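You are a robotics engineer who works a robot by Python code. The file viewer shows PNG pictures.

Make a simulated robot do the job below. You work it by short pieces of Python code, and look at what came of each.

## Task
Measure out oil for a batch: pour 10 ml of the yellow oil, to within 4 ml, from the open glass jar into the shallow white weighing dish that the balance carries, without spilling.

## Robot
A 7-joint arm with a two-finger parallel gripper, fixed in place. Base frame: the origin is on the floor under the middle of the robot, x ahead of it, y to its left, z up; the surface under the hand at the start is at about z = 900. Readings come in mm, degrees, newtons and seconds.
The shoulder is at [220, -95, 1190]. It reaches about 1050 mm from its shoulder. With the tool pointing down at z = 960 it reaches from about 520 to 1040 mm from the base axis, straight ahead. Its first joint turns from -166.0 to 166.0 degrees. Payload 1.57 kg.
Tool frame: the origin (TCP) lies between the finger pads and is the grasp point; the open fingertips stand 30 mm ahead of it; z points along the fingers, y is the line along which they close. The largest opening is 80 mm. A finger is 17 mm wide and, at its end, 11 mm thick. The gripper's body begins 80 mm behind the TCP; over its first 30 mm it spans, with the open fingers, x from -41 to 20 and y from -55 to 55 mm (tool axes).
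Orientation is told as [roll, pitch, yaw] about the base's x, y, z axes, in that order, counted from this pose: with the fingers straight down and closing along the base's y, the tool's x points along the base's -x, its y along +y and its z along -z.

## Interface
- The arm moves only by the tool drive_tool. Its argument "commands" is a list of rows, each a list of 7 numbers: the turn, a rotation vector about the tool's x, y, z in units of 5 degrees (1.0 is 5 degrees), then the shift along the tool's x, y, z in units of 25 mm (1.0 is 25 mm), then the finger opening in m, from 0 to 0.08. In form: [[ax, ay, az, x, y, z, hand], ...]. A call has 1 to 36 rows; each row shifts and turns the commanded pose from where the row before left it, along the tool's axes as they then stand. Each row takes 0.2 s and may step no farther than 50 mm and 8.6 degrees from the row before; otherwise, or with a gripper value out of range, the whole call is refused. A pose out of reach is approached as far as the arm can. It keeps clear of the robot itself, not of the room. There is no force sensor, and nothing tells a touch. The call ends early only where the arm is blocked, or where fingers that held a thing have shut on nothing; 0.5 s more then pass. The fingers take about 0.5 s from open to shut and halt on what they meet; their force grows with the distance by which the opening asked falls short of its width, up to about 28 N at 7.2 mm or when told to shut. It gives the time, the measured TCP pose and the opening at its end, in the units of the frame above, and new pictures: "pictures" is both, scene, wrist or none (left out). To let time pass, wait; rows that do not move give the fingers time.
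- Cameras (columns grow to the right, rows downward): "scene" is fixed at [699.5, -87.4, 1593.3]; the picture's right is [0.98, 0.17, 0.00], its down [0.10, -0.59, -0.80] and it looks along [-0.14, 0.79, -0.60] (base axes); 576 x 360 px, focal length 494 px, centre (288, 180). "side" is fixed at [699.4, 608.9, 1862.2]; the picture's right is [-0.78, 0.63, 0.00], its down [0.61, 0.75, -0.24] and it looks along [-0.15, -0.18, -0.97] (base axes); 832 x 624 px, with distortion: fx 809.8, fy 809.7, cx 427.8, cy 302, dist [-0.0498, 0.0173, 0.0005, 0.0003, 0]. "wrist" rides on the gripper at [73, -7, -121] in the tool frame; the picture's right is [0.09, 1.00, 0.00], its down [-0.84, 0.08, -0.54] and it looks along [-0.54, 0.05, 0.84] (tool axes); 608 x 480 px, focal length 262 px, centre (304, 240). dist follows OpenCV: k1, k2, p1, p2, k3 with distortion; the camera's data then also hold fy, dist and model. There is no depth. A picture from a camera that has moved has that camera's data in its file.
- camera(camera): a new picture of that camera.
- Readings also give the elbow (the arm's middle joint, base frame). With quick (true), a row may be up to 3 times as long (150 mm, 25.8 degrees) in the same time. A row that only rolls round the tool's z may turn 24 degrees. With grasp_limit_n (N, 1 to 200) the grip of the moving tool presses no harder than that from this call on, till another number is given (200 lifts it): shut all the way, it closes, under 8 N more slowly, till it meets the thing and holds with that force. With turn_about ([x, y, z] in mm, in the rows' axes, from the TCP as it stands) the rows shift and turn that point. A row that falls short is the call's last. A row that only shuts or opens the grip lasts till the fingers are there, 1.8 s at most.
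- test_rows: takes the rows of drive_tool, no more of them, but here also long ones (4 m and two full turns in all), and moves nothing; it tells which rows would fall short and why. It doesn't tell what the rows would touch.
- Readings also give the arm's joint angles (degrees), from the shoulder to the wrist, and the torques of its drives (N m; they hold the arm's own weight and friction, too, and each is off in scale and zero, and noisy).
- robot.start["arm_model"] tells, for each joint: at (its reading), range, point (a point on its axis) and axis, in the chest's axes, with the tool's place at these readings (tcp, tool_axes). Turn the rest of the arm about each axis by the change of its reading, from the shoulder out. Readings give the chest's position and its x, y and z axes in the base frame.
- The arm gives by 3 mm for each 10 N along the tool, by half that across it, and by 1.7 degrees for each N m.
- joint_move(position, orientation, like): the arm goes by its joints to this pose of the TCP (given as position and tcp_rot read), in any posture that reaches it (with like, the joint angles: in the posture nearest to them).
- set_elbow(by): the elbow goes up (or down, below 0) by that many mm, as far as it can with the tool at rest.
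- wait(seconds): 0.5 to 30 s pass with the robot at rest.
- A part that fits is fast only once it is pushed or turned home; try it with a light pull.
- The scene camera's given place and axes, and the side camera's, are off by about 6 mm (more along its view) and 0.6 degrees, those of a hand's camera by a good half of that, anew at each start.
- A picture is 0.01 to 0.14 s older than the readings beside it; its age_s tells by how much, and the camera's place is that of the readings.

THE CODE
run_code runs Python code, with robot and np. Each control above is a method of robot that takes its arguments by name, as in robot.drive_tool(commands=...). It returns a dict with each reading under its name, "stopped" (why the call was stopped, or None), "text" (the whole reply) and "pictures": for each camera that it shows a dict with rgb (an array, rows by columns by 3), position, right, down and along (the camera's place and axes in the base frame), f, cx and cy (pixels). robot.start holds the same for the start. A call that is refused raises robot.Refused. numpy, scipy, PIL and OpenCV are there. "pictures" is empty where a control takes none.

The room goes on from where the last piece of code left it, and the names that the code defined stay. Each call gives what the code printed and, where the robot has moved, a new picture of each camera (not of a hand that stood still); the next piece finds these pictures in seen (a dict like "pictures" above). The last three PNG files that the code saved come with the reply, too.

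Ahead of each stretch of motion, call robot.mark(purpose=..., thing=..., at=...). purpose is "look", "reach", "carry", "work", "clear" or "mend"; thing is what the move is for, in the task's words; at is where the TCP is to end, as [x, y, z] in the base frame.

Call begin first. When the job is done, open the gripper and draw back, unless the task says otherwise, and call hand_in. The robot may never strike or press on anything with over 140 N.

Request:
begin()

```text
The code runs in /workdir/runs/start0.
clock: 0.0
position: [358.2, 505.5, 1256.1]
tcp_rot: [0.0, -0.1, 0.1]
gripper_width: 79.8
joint angles: [-78.3, 27.2, -1.7, 80.1, -24.3, 86.4, 51.4]
joint torques: [0.04, -27.47, -1.27, -9.1, -0.24, 0.41, 0.08]
elbow: [271.5, 133.5, 1556.0]
chest position: [220.1, 1.4, 1189.0]
chest axes: [[1.0, 0.0004, -0.0007], [-0.0004, 1.0, -0.0006], [0.0007, 0.0006, 1.0]]
at 0 s; pictures: scene, wrist, side
```

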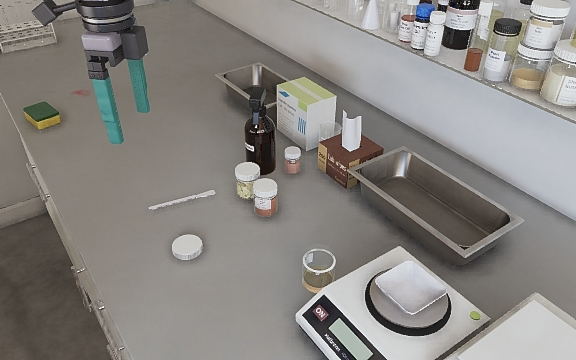

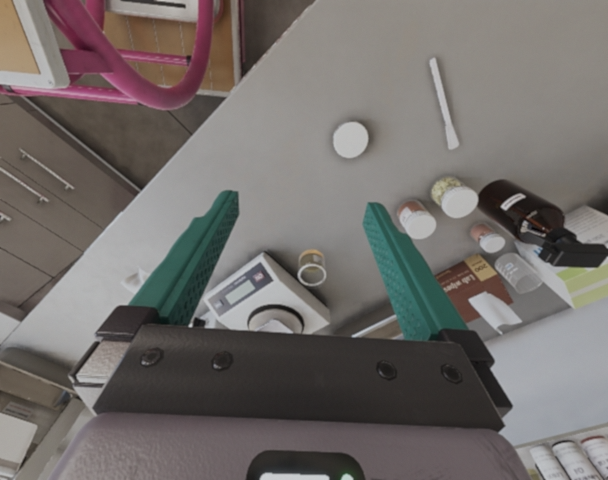

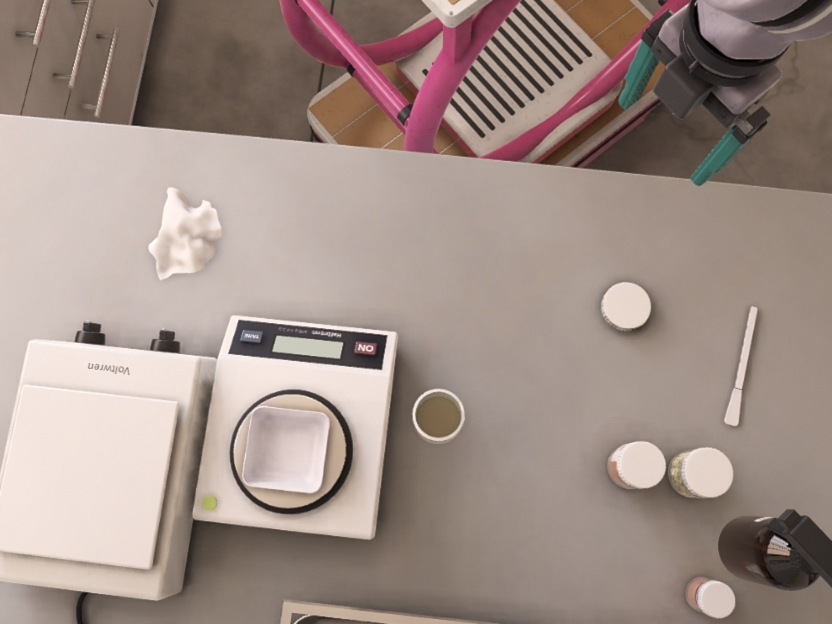

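```python
from PIL import Image
import cv2
print(robot.start.keys())
print(robot.start['arm_model'])
P=robot.start['pictures']
for k,v in P.items():
    print(k,{a:(b if a!='rgb' else b.shape) for a,b in v.items()})
def crop(p,box,s,name):
    im=Image.fromarray(p['rgb'] if isinstance(p,dict) else p).crop(box)
    im=im.resize((im.width*s,im.height*s),Image.BICUBIC); im.save(name)
crop(P['scene'],(280,225,500,360),6,'a.png')
crop(P['side'],(190,300,490,560),4,'b.png')
crop(P['wrist'],(190,230,370,350),6,'c.png')
```

```text
dict_keys(['stopped', 'text', 'clock', 'position', 'tcp_rot', 'gripper_width', 'joint angles', 'joint torques', 'elbow', 'chest position', 'chest axes', 'pictures', 'arm_model'])
{'at': [-78.34, 27.21, -1.7, 80.09, -24.34, 86.39, 51.39], 'range': [[-164.0, 164.0], [-84.0, 118.0], [-147.0, 147.0], [2.0, 147.0], [-164.0, 164.0], [-164.0, 164.0], [-172.0, 172.0]], 'point': [[-0.7, -95.7, -149.4], [-0.8, -95.8, 0.6], [11.1, -37.4, 116.6], [47.5, 133.7, 368.7], [77.1, 260.1, 370.9], [135.2, 503.5, 293.2], [135.3, 503.6, 223.2]], 'axis': [[0.0007, 0.0006, -1.0], [-0.9794, 0.2021, -0.0006], [0.0918, 0.4472, 0.8897], [-0.9736, 0.2279, -0.0141], [0.2218, 0.929, -0.2964], [-0.6766, 0.5404, -0.5002], [0.0007, 0.0009, -1.0]], 'slides': [False, False, False, False, False, False, False], 'tcp': [135.4, 503.7, 68.2], 'tool_axes': [[-1.0, -0.0006, -0.0007], [-0.0006, 1.0, 0.0009], [0.0007, 0.0009, -1.0]]}
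scene {'position': array([ 699.5,  -87.4, 1593.3]), 'right': array([0.9848, 0.1738, 0.    ]), 'down': array([ 0.1038, -0.5881, -0.8021]), 'along': array([-0.1394,  0.7899, -0.5972]), 'f': 494.5, 'cx': 288.0, 'cy': 180.0, 'age_s': 0.069, 'rgb': (360, 576, 3)}
wrist {'position': array([ 283.6,  498.5, 1376.4]), 'right': array([-9.420e-02,  9.956e-01,  6.000e-04]), 'down': array([0.8375, 0.079 , 0.5406]), 'along': array([ 0.5382,  0.0515, -0.8413]), 'f': 261.5, 'cx': 304.0, 'cy': 240.0, 'age_s': 0.035, 'rgb': (480, 608, 3)}
side {'position': array([ 699.4,  608.9, 1862.2]), 'right': array([-0.7755,  0.6313,  0.    ]), 'down': array([ 0.6134,  0.7536, -0.2364]), 'along': array([-0.1492, -0.1834, -0.9717]), 'f': 809.8, 'cx': 427.8, 'cy': 302.0, 'fy': 809.7, 'dist': array([-0.0498,  0.0173,  0.0005,  0.0003,  0.    ]), 'model': 'radial', 'age_s': 0.064, 'rgb': (624, 832, 3)}
at 0 s; pictures: a.png, b.png, c.png
```

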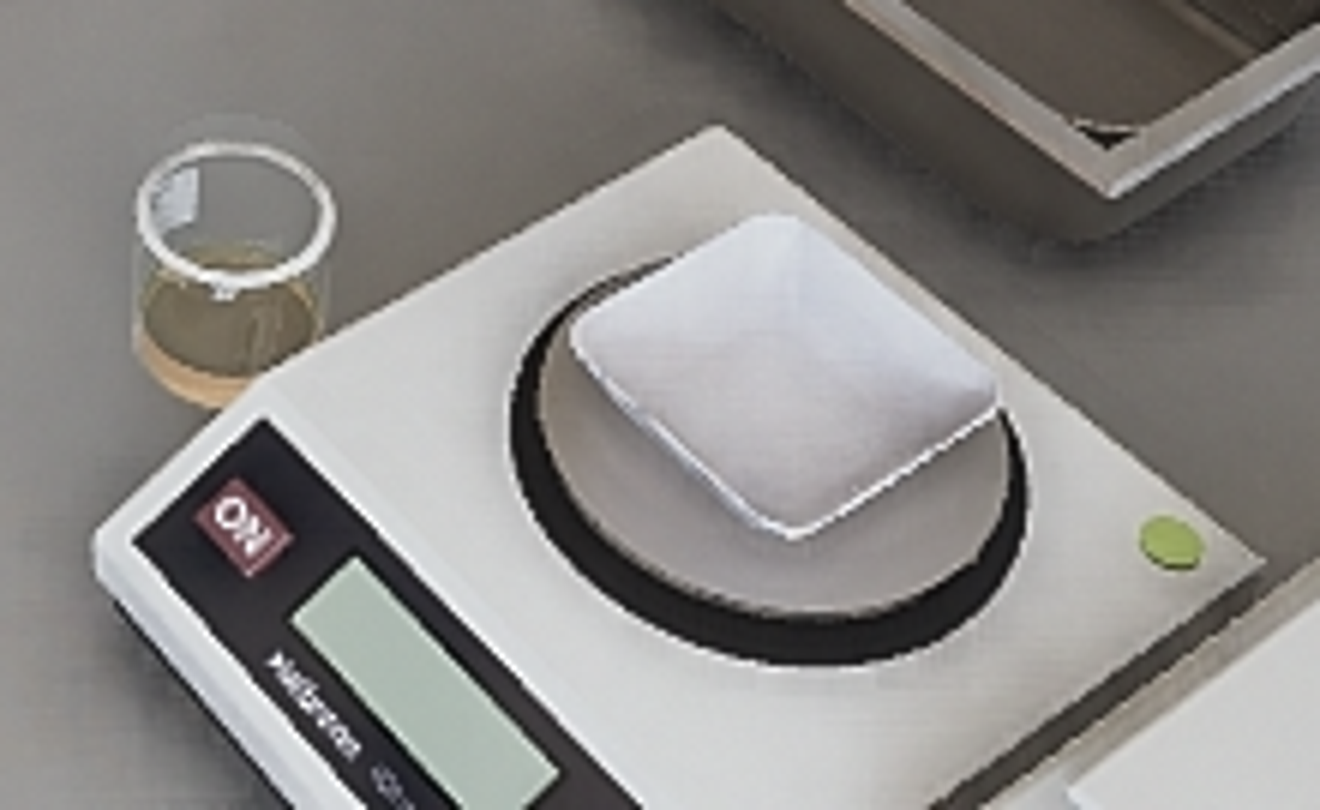

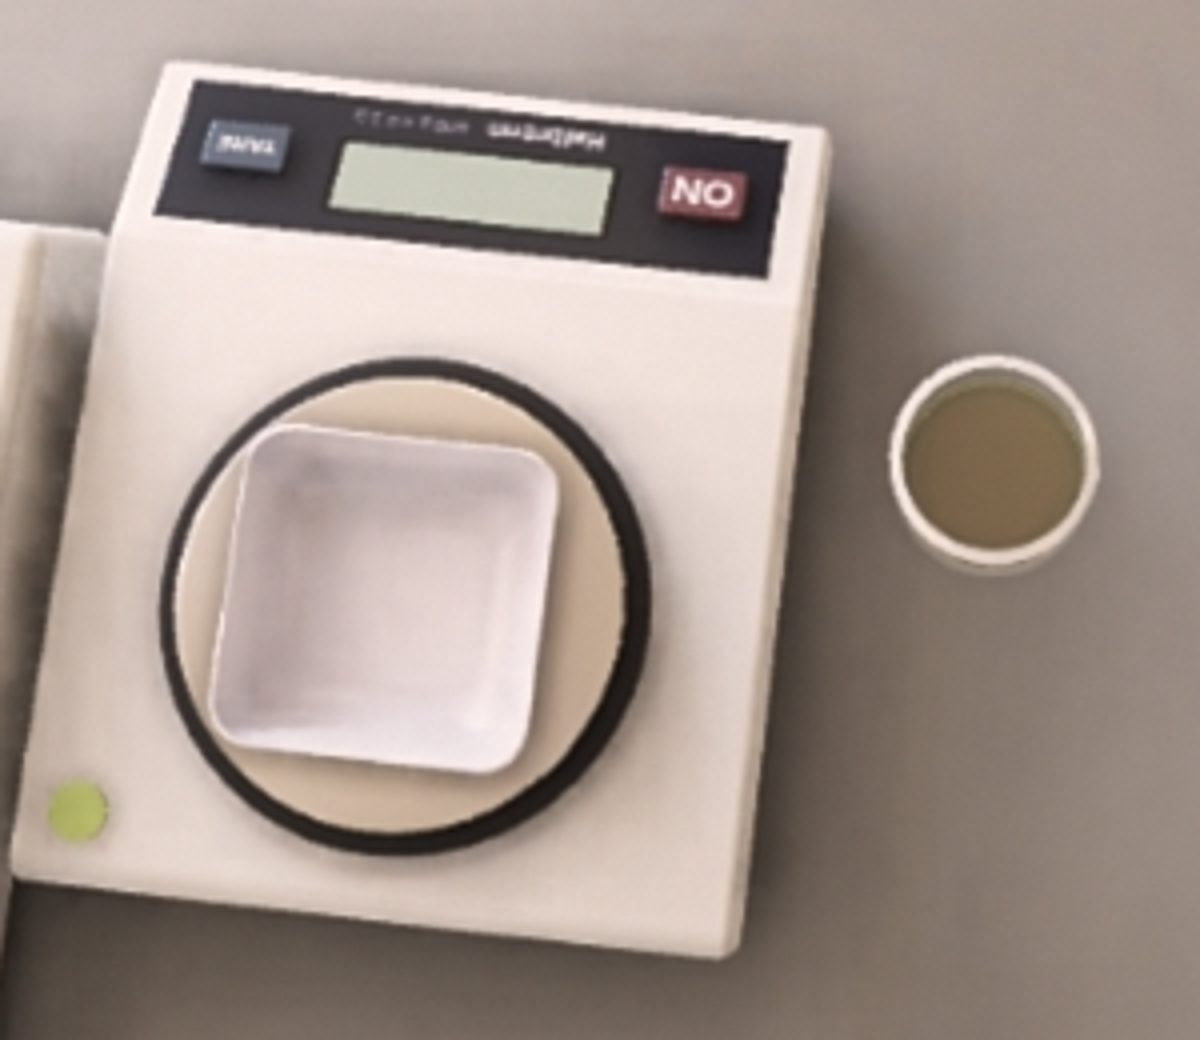

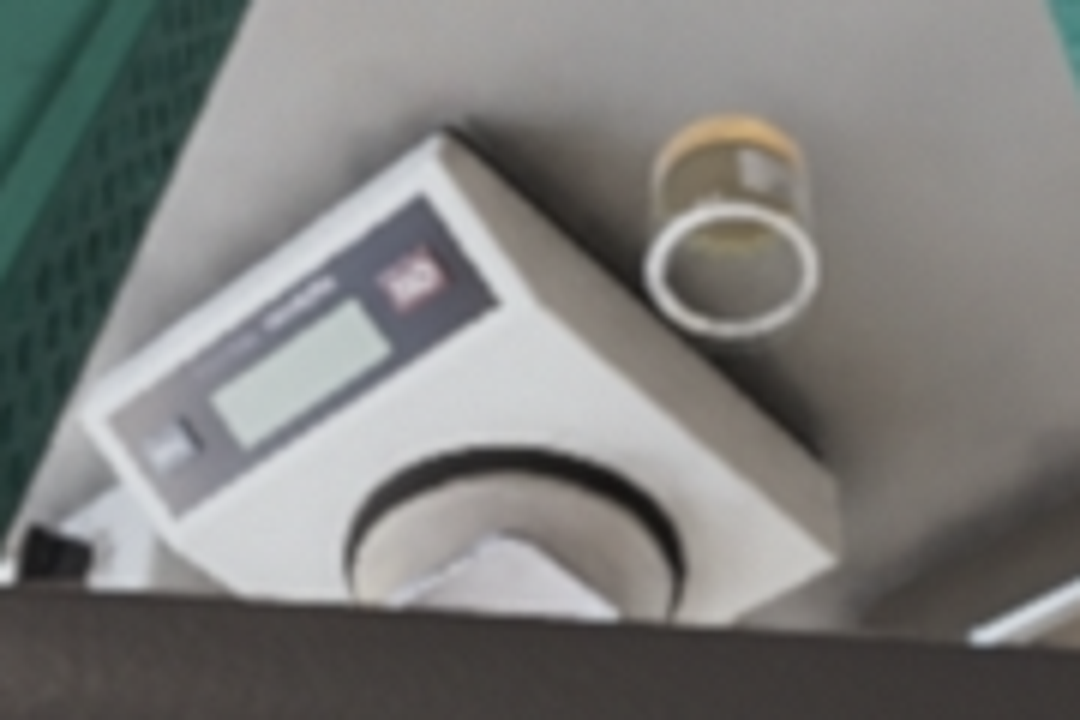

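```python
def avg(cam,n=8):
    ims=[];p=None
    for i in range(n):
        r=robot.camera(camera=cam); p=r['pictures'][cam]; ims.append(p['rgb'].astype(np.float32))
    q=dict(p); q['f32']=np.mean(ims,0); q['rgb']=np.clip(q['f32']+.5,0,255).astype(np.uint8); q['sd']=np.std(ims,0).mean(); q['clock']=r.get('clock')
    return q
A0={c:avg(c,10) for c in ['scene','side','wrist']}
for c in A0: print(c,A0[c]['sd'],A0[c]['clock'],A0[c]['position'])
def crop(p,box,s,name,grid=False):
    im=Image.fromarray(p['rgb'] if isinstance(p,dict) else p).crop(box)
    im=im.resize((im.width*s,im.height*s),Image.LANCZOS); im.save(name); return im
crop(A0['scene'],(290,240,350,300),16,'a.png')
crop(A0['side'],(405,383,473,451),14,'b.png')
crop(A0['wrist'],(288,243,338,293),18,'c.png')
```

```text
scene 0.7067187 None [ 699.5  -87.4 1593.3]
side 0.73573345 None [ 699.4  608.9 1862.2]
wrist 7.2239056 None [ 283.6  498.5 1376.4]
at 0 s; pictures: a.png, b.png, c.png
```

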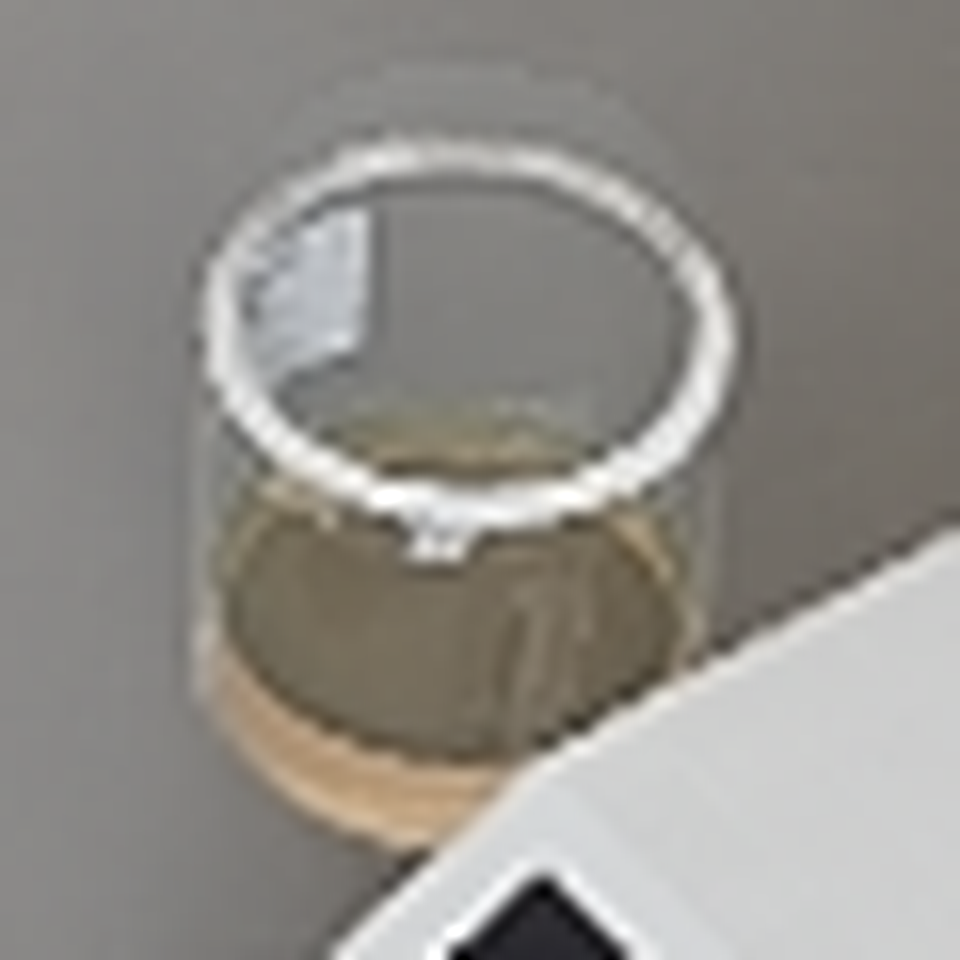

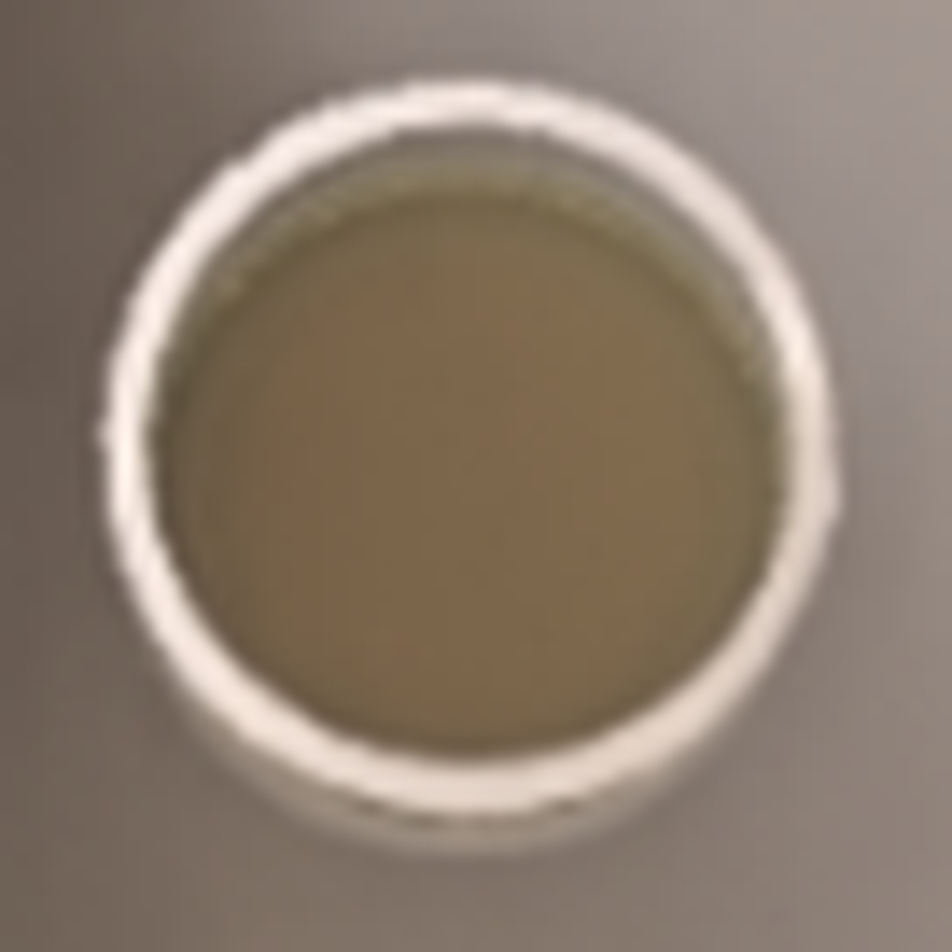

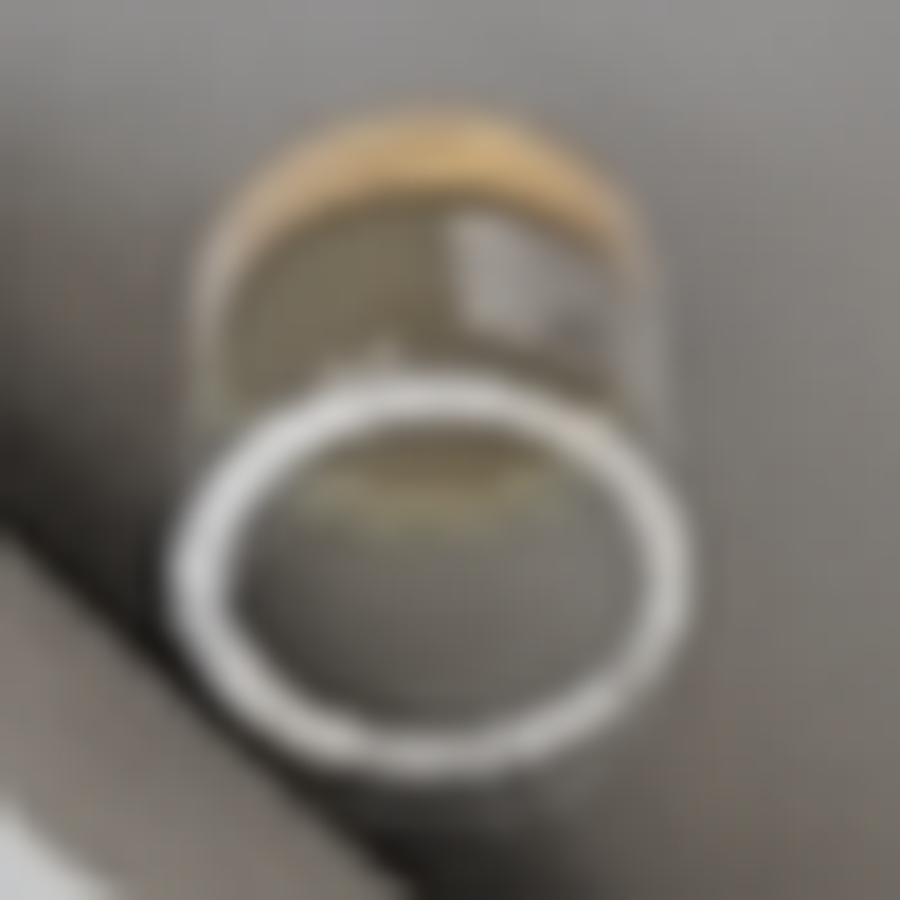

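```python
from scipy.spatial.transform import Rotation as Rot
from scipy.optimize import least_squares
from PIL import ImageDraw
def camR(p): return np.array([p['right'],p['down'],p['along']],float)
def proj(p,X):
    X=np.atleast_2d(X).astype(float); c=(X-p['position'])@camR(p).T
    x=c[:,0]/c[:,2]; y=c[:,1]/c[:,2]
    if 'dist' in p and p['dist'] is not None:
        k1,k2,p1,p2,k3=p['dist']; r2=x*x+y*y; g=1+k1*r2+k2*r2**2+k3*r2**3
        x,y=x*g+2*p1*x*y+p2*(r2+2*x*x), y*g+p1*(r2+2*y*y)+2*p2*x*y
    return np.c_[p['cx']+p['f']*x,p['cy']+p.get('fy',p['f'])*y]
def ray(p,uv):
    x=(uv[0]-p['cx'])/p['f']; y=(uv[1]-p['cy'])/p.get('fy',p['f'])
    if 'dist' in p and p['dist'] is not None:
        q=cv2.undistortPoints(np.array([[[x,y]]],float),np.eye(3),np.array(p['dist'],float))[0,0]; x,y=q
    d=np.array([x,y,1.])@camR(p); return d/np.linalg.norm(d)
def onz(p,uv,z):
    d=ray(p,uv); return p['position']+d*(z-p['position'][2])/d[2]
def tri(obs):
    A=np.zeros((3,3));b=np.zeros(3)
    for p,uv in obs:
        d=ray(p,uv); M=np.eye(3)-np.outer(d,d); A+=M; b+=M@p['position']
    X=np.linalg.solve(A,b); return X,[np.round(proj(p,X)[0]-uv,1) for p,uv in obs]
def gcrop(p,box,s,name,step=10,pts=None,lines=None,gain=None):
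    a=p['f32'] if 'f32' in p else p['rgb'].astype(np.float32)
    a=a[box[1]:box[3],box[0]:box[2]]
    if gain: a=(a-gain[0])*255/(gain[1]-gain[0])
    a=cv2.resize(a,None,fx=s,fy=s,interpolation=cv2.INTER_CUBIC)
    im=Image.fromarray(np.clip(a,0,255).astype(np.uint8)); d=ImageDraw.Draw(im)
    if step:
        for u in range((box[0]//step+1)*step,box[2],step):
            d.line([((u-box[0])*s,0),((u-box[0])*s,8)],fill=(255,0,0)); d.text(((u-box[0])*s+2,8),str(u),fill=(255,0,0))
        for v in range((box[1]//step+1)*step,box[3],step):
            d.line([(0,(v-box[1])*s),(8,(v-box[1])*s)],fill=(255,0,0)); d.text((10,(v-box[1])*s-4),str(v),fill=(255,0,0))
    if pts is not None:
        for u,v in pts:
            x=(u-box[0])*s;y=(v-box[1])*s; d.ellipse([x-1.5,y-1.5,x+1.5,y+1.5],fill=(255,0,0))
    if lines is not None:
        cols=[(255,0,0),(0,200,0),(0,80,255),(255,0,255),(0,220,220),(255,160,0)]
        for i,L in enumerate(lines):
            d.line([((u-box[0])*s,(v-box[1])*s) for u,v in L],fill=cols[i%6])
    if name: im.save(name)
    return im
S,D,W=A0['scene'],A0['side'],A0['wrist']
print('ring',tri([(S,(290+470/16,240+335/16)),(D,(405+470/14,383+447/14)),(W,(288+430/18,243+575/18))]))
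print('green',tri([(S,(280+1171/6,225+541/6)),(D,(190+77/4,300+810/4))]))
print('on',tri([(S,(280+243/6,225+525/6)),(D,(190+703/4,300+192/4)),(W,(190+415/6,230+281/6))]))
print('lid',tri([(S,(187,245)),(D,(627,305)),(W,(351,140))]))
gcrop(S,(130,130,330,280),6,'a.png')
gcrop(D,(580,270,832,624),4,'b.png',20)
gcrop(W,(320,40,540,270),5,'c.png',20)
```

```text
ring (array([640.49305801, 545.82257401, 945.78005618]), [array([-2.7, -3.1]), array([-5.6,  5.2]), array([-1.7, -2.1])])
green (array([897.36431659, 459.7524073 , 949.72301973]), [array([-5.4, -0.4]), array([-6.7,  3.9])])
on (array([656.98276542, 433.49125385, 944.32480101]), [array([-2.6, -3.6]), array([-5.7,  5.1]), array([-1.8, -2.3])])
lid (array([371.89387864, 585.85909561, 900.05032423]), [array([-1.5, -2.1]), array([-3.5,  4.5]), array([-1.7, -2. ])])
at 0 s; pictures: a.png, b.png, c.png
```

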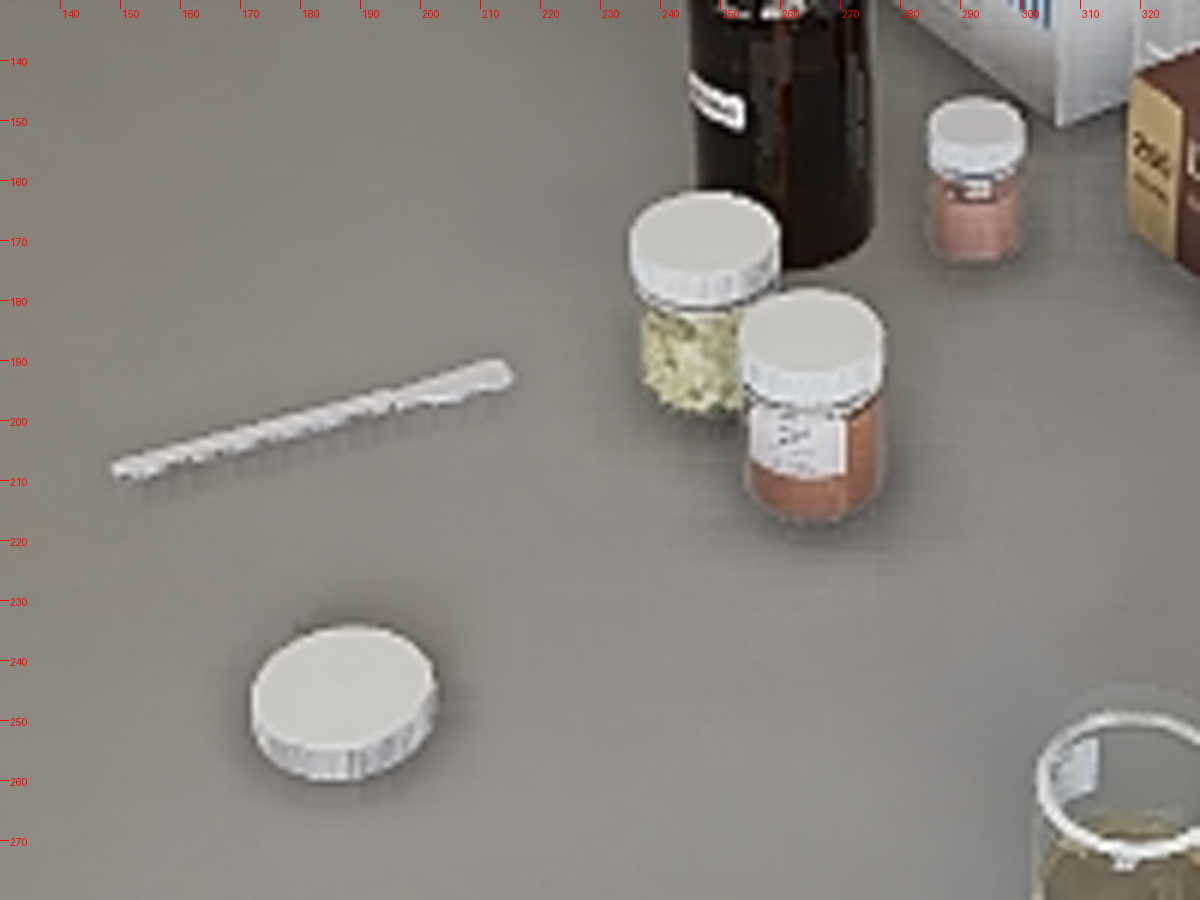

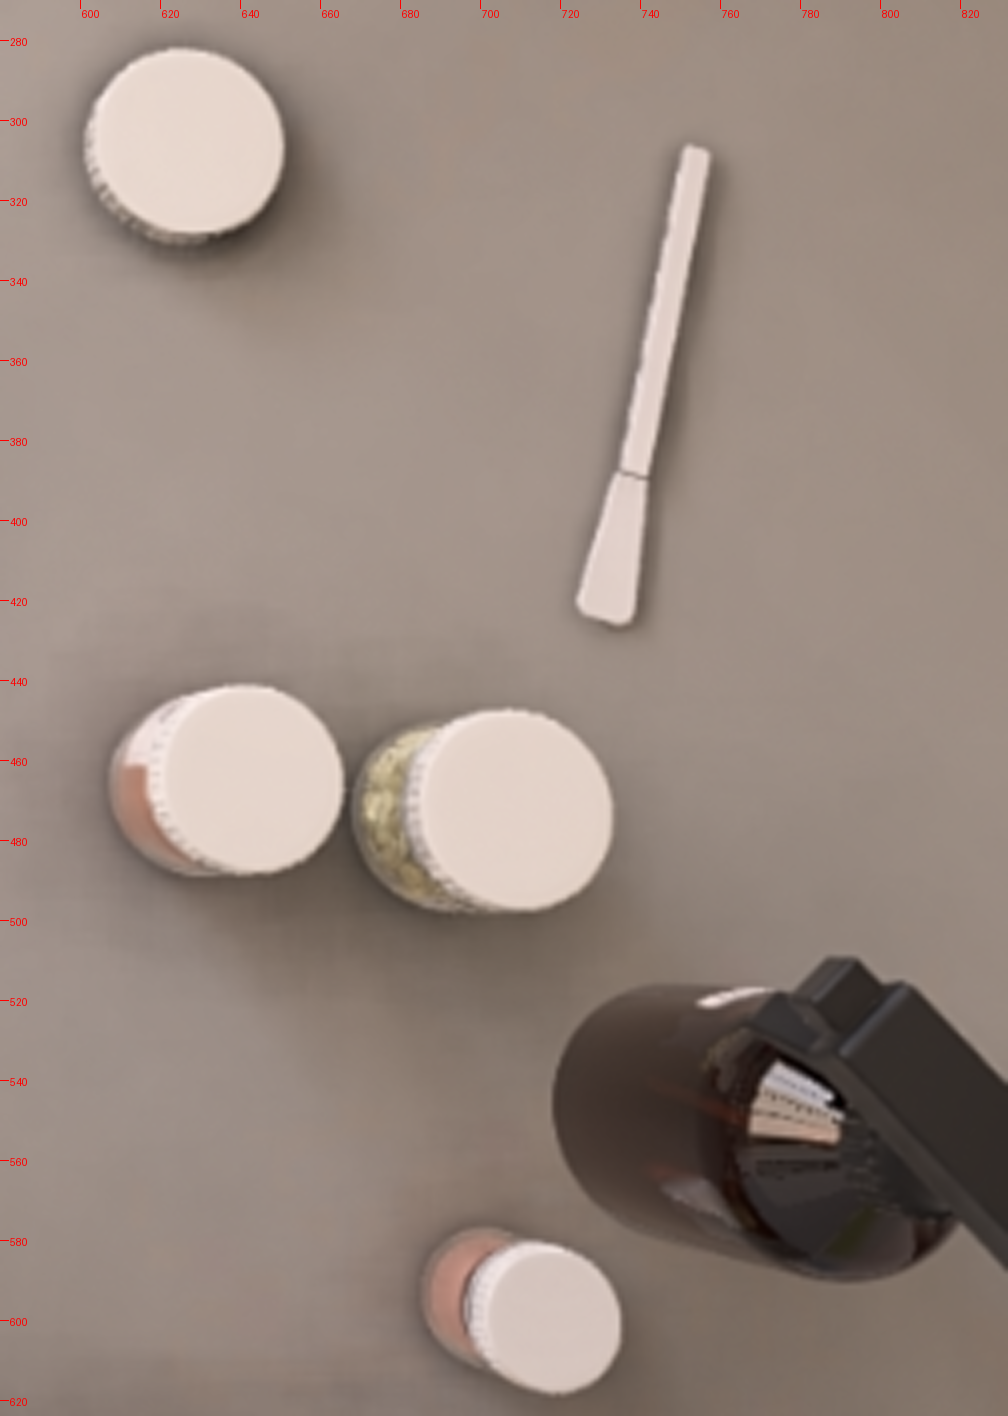

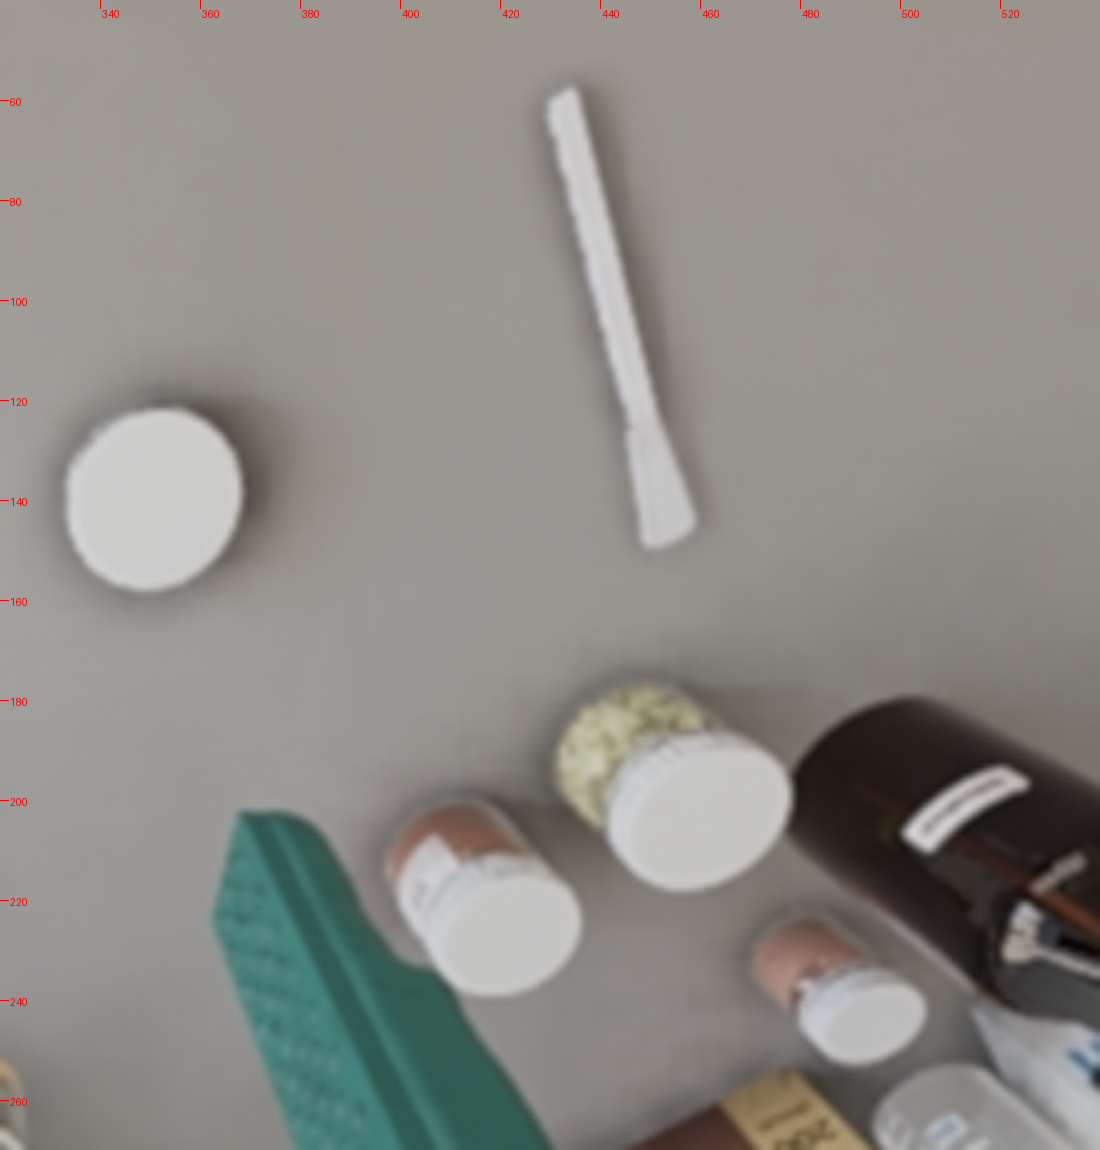

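```python
R0=np.diag([-1.,1,-1])
def toolR(rpy): return Rot.from_euler('xyz',rpy,degrees=True).as_matrix()@R0
def rpyof(R): return Rot.from_matrix(R@R0.T).as_euler('xyz',degrees=True)
st=robot.start; p0=np.array(st['position']); Rt0=toolR(st['tcp_rot'])
def fingerlines(p,R,w):
    L=[]
    for s in (1,-1):
        q=np.array([[8.5,s*w/2,30],[-8.5,s*w/2,30],[-8.5,s*(w/2+11),30],[8.5,s*(w/2+11),30],[8.5,s*w/2,30],[8.5,s*w/2,-80],[-8.5,s*w/2,-80],[-8.5,s*w/2,30]])
        L.append(p+q@R.T)
    return L
FL=fingerlines(p0,Rt0,79.8)
gcrop(S,(70,40,170,160),9,'a.png',lines=[proj(S,l) for l in FL])
gcrop(D,(600,20,790,200),6,'b.png',20,lines=[proj(D,l) for l in FL])
gcrop(W,(110,170,490,350),3,'c.png',20,lines=[proj(W,l) for l in FL])
```

```text
at 0 s; pictures: a.png, b.png, c.png
```

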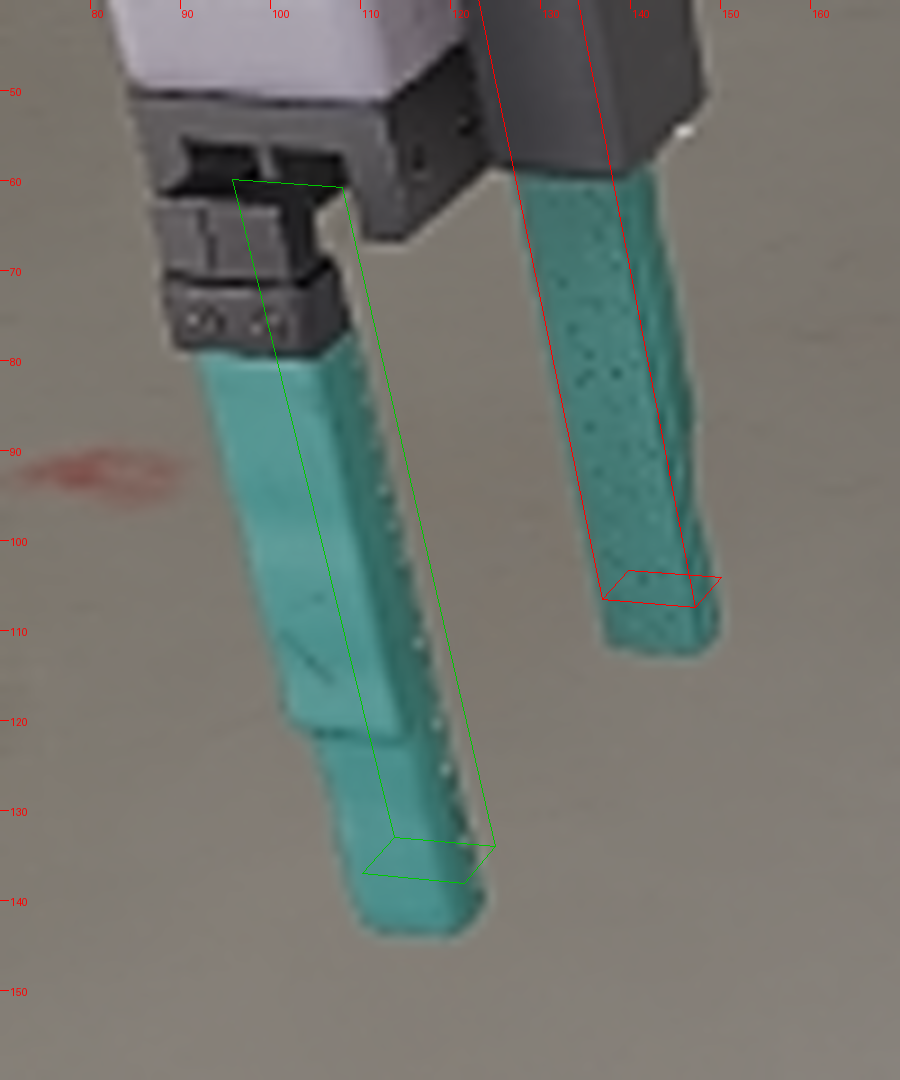

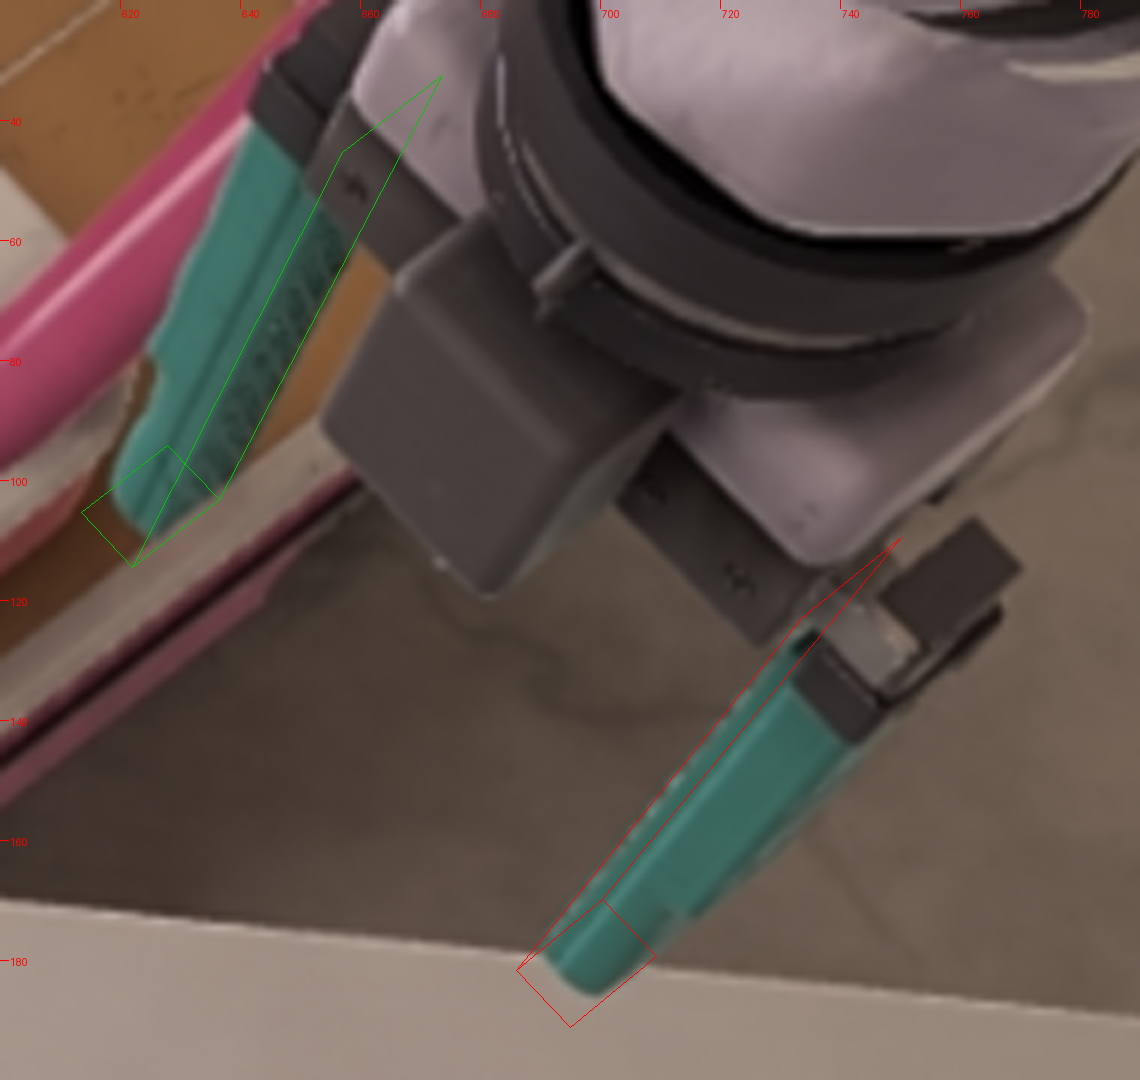

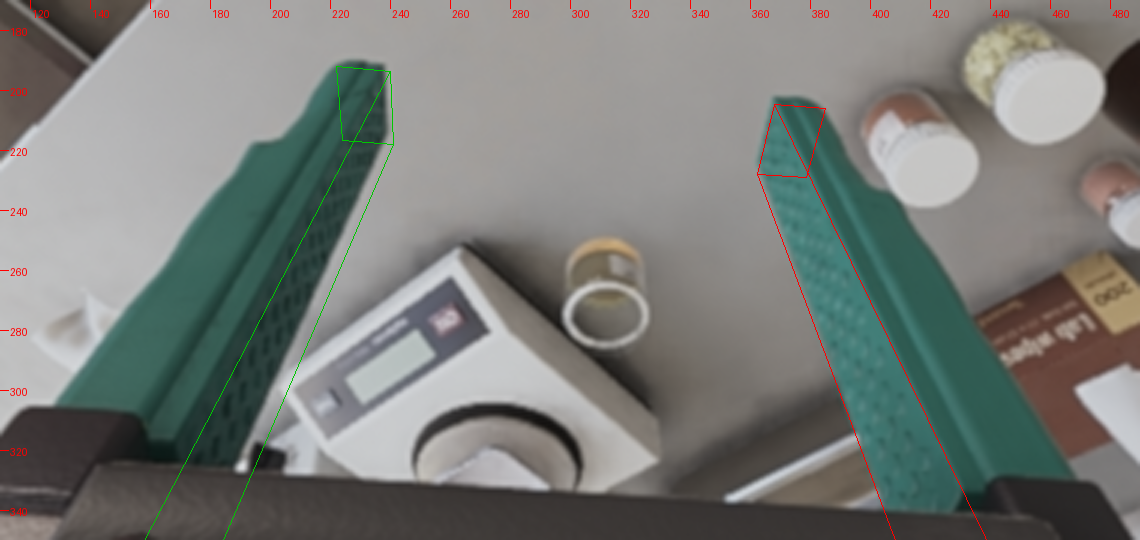

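```python
s1=lambda x,y:(130+x/6,130+y/6); d1=lambda x,y:(580+x/4,270+y/4); w1=lambda x,y:(320+x/5,40+y/5)
s2=lambda x,y:(280+x/6,225+y/6); d2=lambda x,y:(190+x/4,300+y/4); w2=lambda x,y:(190+x/6,230+y/6)
F={'lid':dict(S=s1(344,689),D=d1(189,140.5),W=w1(155,499)),
'j1':dict(S=s1(812,330),D=d1(254,778),W=w1(505,938)),
'j2':dict(S=s1(705,233),D=d1(519,810),W=w1(708,826)),
'j3':dict(S=s1(977,122),D=d1(556,1322),W=w1(872,1025)),
'sp1':dict(S=s1(112,467),D=d1(697,146),W=w1(562,93)),
'sp2':dict(S=s1(510,372),D=d1(605,620),W=w1(670,540)),
'dp1':dict(S=s2(355,557),D=d2(603,235),W=w2(392,350)),
'dp2':dict(S=s2(290,618),D=d2(612,169),W=w2(358,298)),
'dp3':dict(S=s2(558,772),D=d2(329,206),W=w2(246,449)),
'bc1':dict(S=s2(718,124),D=d2(728,957),W=w2(836,560)),
'green':dict(S=s2(1171,541),D=d2(77,810)),
'on':dict(S=s2(243,525),D=d2(703,192),W=w2(415,281)),
'ring':dict(S=(290+470/16,240+335/16),D=(405+470/14,383+447/14),W=(288+430/18,243+575/18))}
K=[] # known points
for l,offS,offD,offW in ((FL[0],(0.4,5.6),(3.8,-3.8),(-0.2,-2.2)),(FL[1],(-0.5,6.3),(3.0,-4.2),(-1.7,-2.5))):
    X=l[:4].mean(0)
    K+= [('S',X,proj(S,X)[0]+offS),('D',X,proj(D,X)[0]+offD),('W',X,proj(W,X)[0]+offW)]
def adj(p,x):
    q=dict(p); R=camR(p); q['position']=p['position']+x[:3]@R
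    R2=Rot.from_rotvec(np.radians(x[3:6])).as_matrix()@R
    q['right'],q['down'],q['along']=R2; return q
C={'S':S,'D':D,'W':W}
names=list(F)
X0=np.array([tri([(C[c],uv) for c,uv in F[n].items()])[0] for n in names])
def res(x):
    cs={c:adj(C[c],x[6*i:6*i+6]) for i,c in enumerate('SDW')}
    X=x[18:].reshape(-1,3); r=[]
    for n,Xi in zip(names,X):
        for c,uv in F[n].items(): r+=list((proj(cs[c],Xi)[0]-uv)/0.4)
    for c,Xi,uv in K: r+=list((proj(cs[c],Xi)[0]-uv)/1.0)
    for i,k in enumerate((1,1,.55)):
        r+=list(x[6*i:6*i+6]/(k*np.array([4,4,7,.4,.4,.4])))
    return np.array(r)
sol=least_squares(res,np.r_[np.zeros(18),X0.ravel()])
print(np.round(sol.x[:18].reshape(3,6),2),sol.cost,len(sol.fun))
for n,X in zip(names,sol.x[18:].reshape(-1,3)): print(n,np.round(X,1))
print(np.round(sol.fun,1))
CX={c:sol.x[6*i:6*i+6] for i,c in enumerate('SDW')}
Sa,Da,Wa=[adj(C[c],CX[c]) for c in 'SDW']
```

```text
[[-1.6  -7.17 15.77 -0.34  0.23  0.31]
 [-4.21  1.49 -2.44  0.27 -0.07  0.15]
 [ 0.7   1.32 -0.27  0.02  0.08 -0.12]] 22.091190099933836 106
lid [374.3 587.9 911.8]
j1 [500.5 732.3 969. ]
j2 [450.  784.8 969.4]
j3 [531.3 892.1 957.5]
sp1 [251.  687.6 905.7]
sp2 [372.7 774.2 901.3]
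dp1 [685.3 430.5 958.7]
dp2 [671.  415.6 949.1]
dp3 [740.5 375.2 959.2]
bc1 [778.8 607.3 962.3]
green [892.4 467.1 966.9]
on [655.3 438.1 955.2]
ring [638.9 548.9 956.4]
[-0.7  0.4  0.4  0.2 -0.3  0.7 -0.5  0.7 -0.6 -0.2  1.4  0.4  0.7 -1.1
 -0.3  0.  -0.3 -1.  -0.1  0.2 -0.  -0.   0.1  0.1  0.3  0.8  1.1 -0.4
 -0.4  0.8 -0.1  0.  -0.6 -0.1  0.8 -0.2 -0.5 -0.4 -0.5  0.4 -0.5 -0.5
  0.3 -0.   0.8  0.8 -2.1  0.   0.2 -0.2  0.1  0.2 -0.7 -0.4  1.2  0.2
 -0.1 -1.   2.  -0.1 -0.5  0.  -0.3  0.2 -0.2 -0.2  0.   0.4 -0.7 -0.2
 -0.2 -0.2 -0.3  0.   0.2 -0.3  0.3 -0.2 -0.4 -0.7 -0.7 -0.1  0.3 -0.1
  0.9 -0.3  1.   0.5 -0.4 -1.8  2.3 -0.8  0.6  0.8 -1.1  0.4 -0.3  0.7
 -0.2  0.4  0.3  0.6 -0.1  0.1  0.4 -0.6]
at 0 s; pictures: none, as the robot has not moved
```

```python
def circ(c,r,R=np.eye(3),n=73):
    t=np.linspace(0,2*np.pi,n); return np.array(c)+np.c_[r*np.cos(t),r*np.sin(t),0*t]@R.T
J=np.array([638.9,548.9])
CS=[circ([*J,956.4],27.2),circ([*J,900],27.5),circ([*J,916],25),circ([*J,968],25)]
def pair(p,pa,box,s,name,Ls,gain=None):
    a=gcrop(p,box,s,None,gain=gain); b=gcrop(p,box,s,None,lines=[proj(pa,l) for l in Ls],gain=gain)
    im=Image.new('RGB',(a.width*2,a.height)); im.paste(a,(0,0)); im.paste(b,(a.width,0)); im.save(name)
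pair(S,Sa,(295,238,345,298),16,'a.png',CS,(60,200))
pair(D,Da,(405,383,473,451),12,'b.png',CS,(50,220))
pair(W,Wa,(290,243,335,295),18,'c.png',CS,(50,200))
print('dish')
for s_,d_ in (((572,338),(549,459)),((778,213),(513,765)),((1000,393),(218,738)),((793,540),(260,431))):
    print(tri([(Sa,s2(*s_)),(Da,d2(*d_))]))
print('pan',tri([(Sa,s2(775,440)),(Da,d2(401,605))]))
```

```text
dish
(array([ 734.59293412,  477.29913812, 1000.78374411]), [array([-0.5, -0.1]), array([-0.6,  0.4])])
(array([789.46732061, 534.40895986, 999.72330701]), [array([0.1, 0. ]), array([ 0.1, -0.1])])
(array([845.35027012, 480.39013021, 998.78951656]), [array([0.3, 0. ]), array([ 0.4, -0.3])])
(array([790.44043647, 422.58910115, 999.25036354]), [array([-0.6, -0.1]), array([-0.7,  0.4])])
pan (array([791.16175245, 478.86497675, 970.83062597]), [array([-0.5, -0.1]), array([-0.6,  0.4])])
at 0 s; pictures: a.png, b.png, c.png
```

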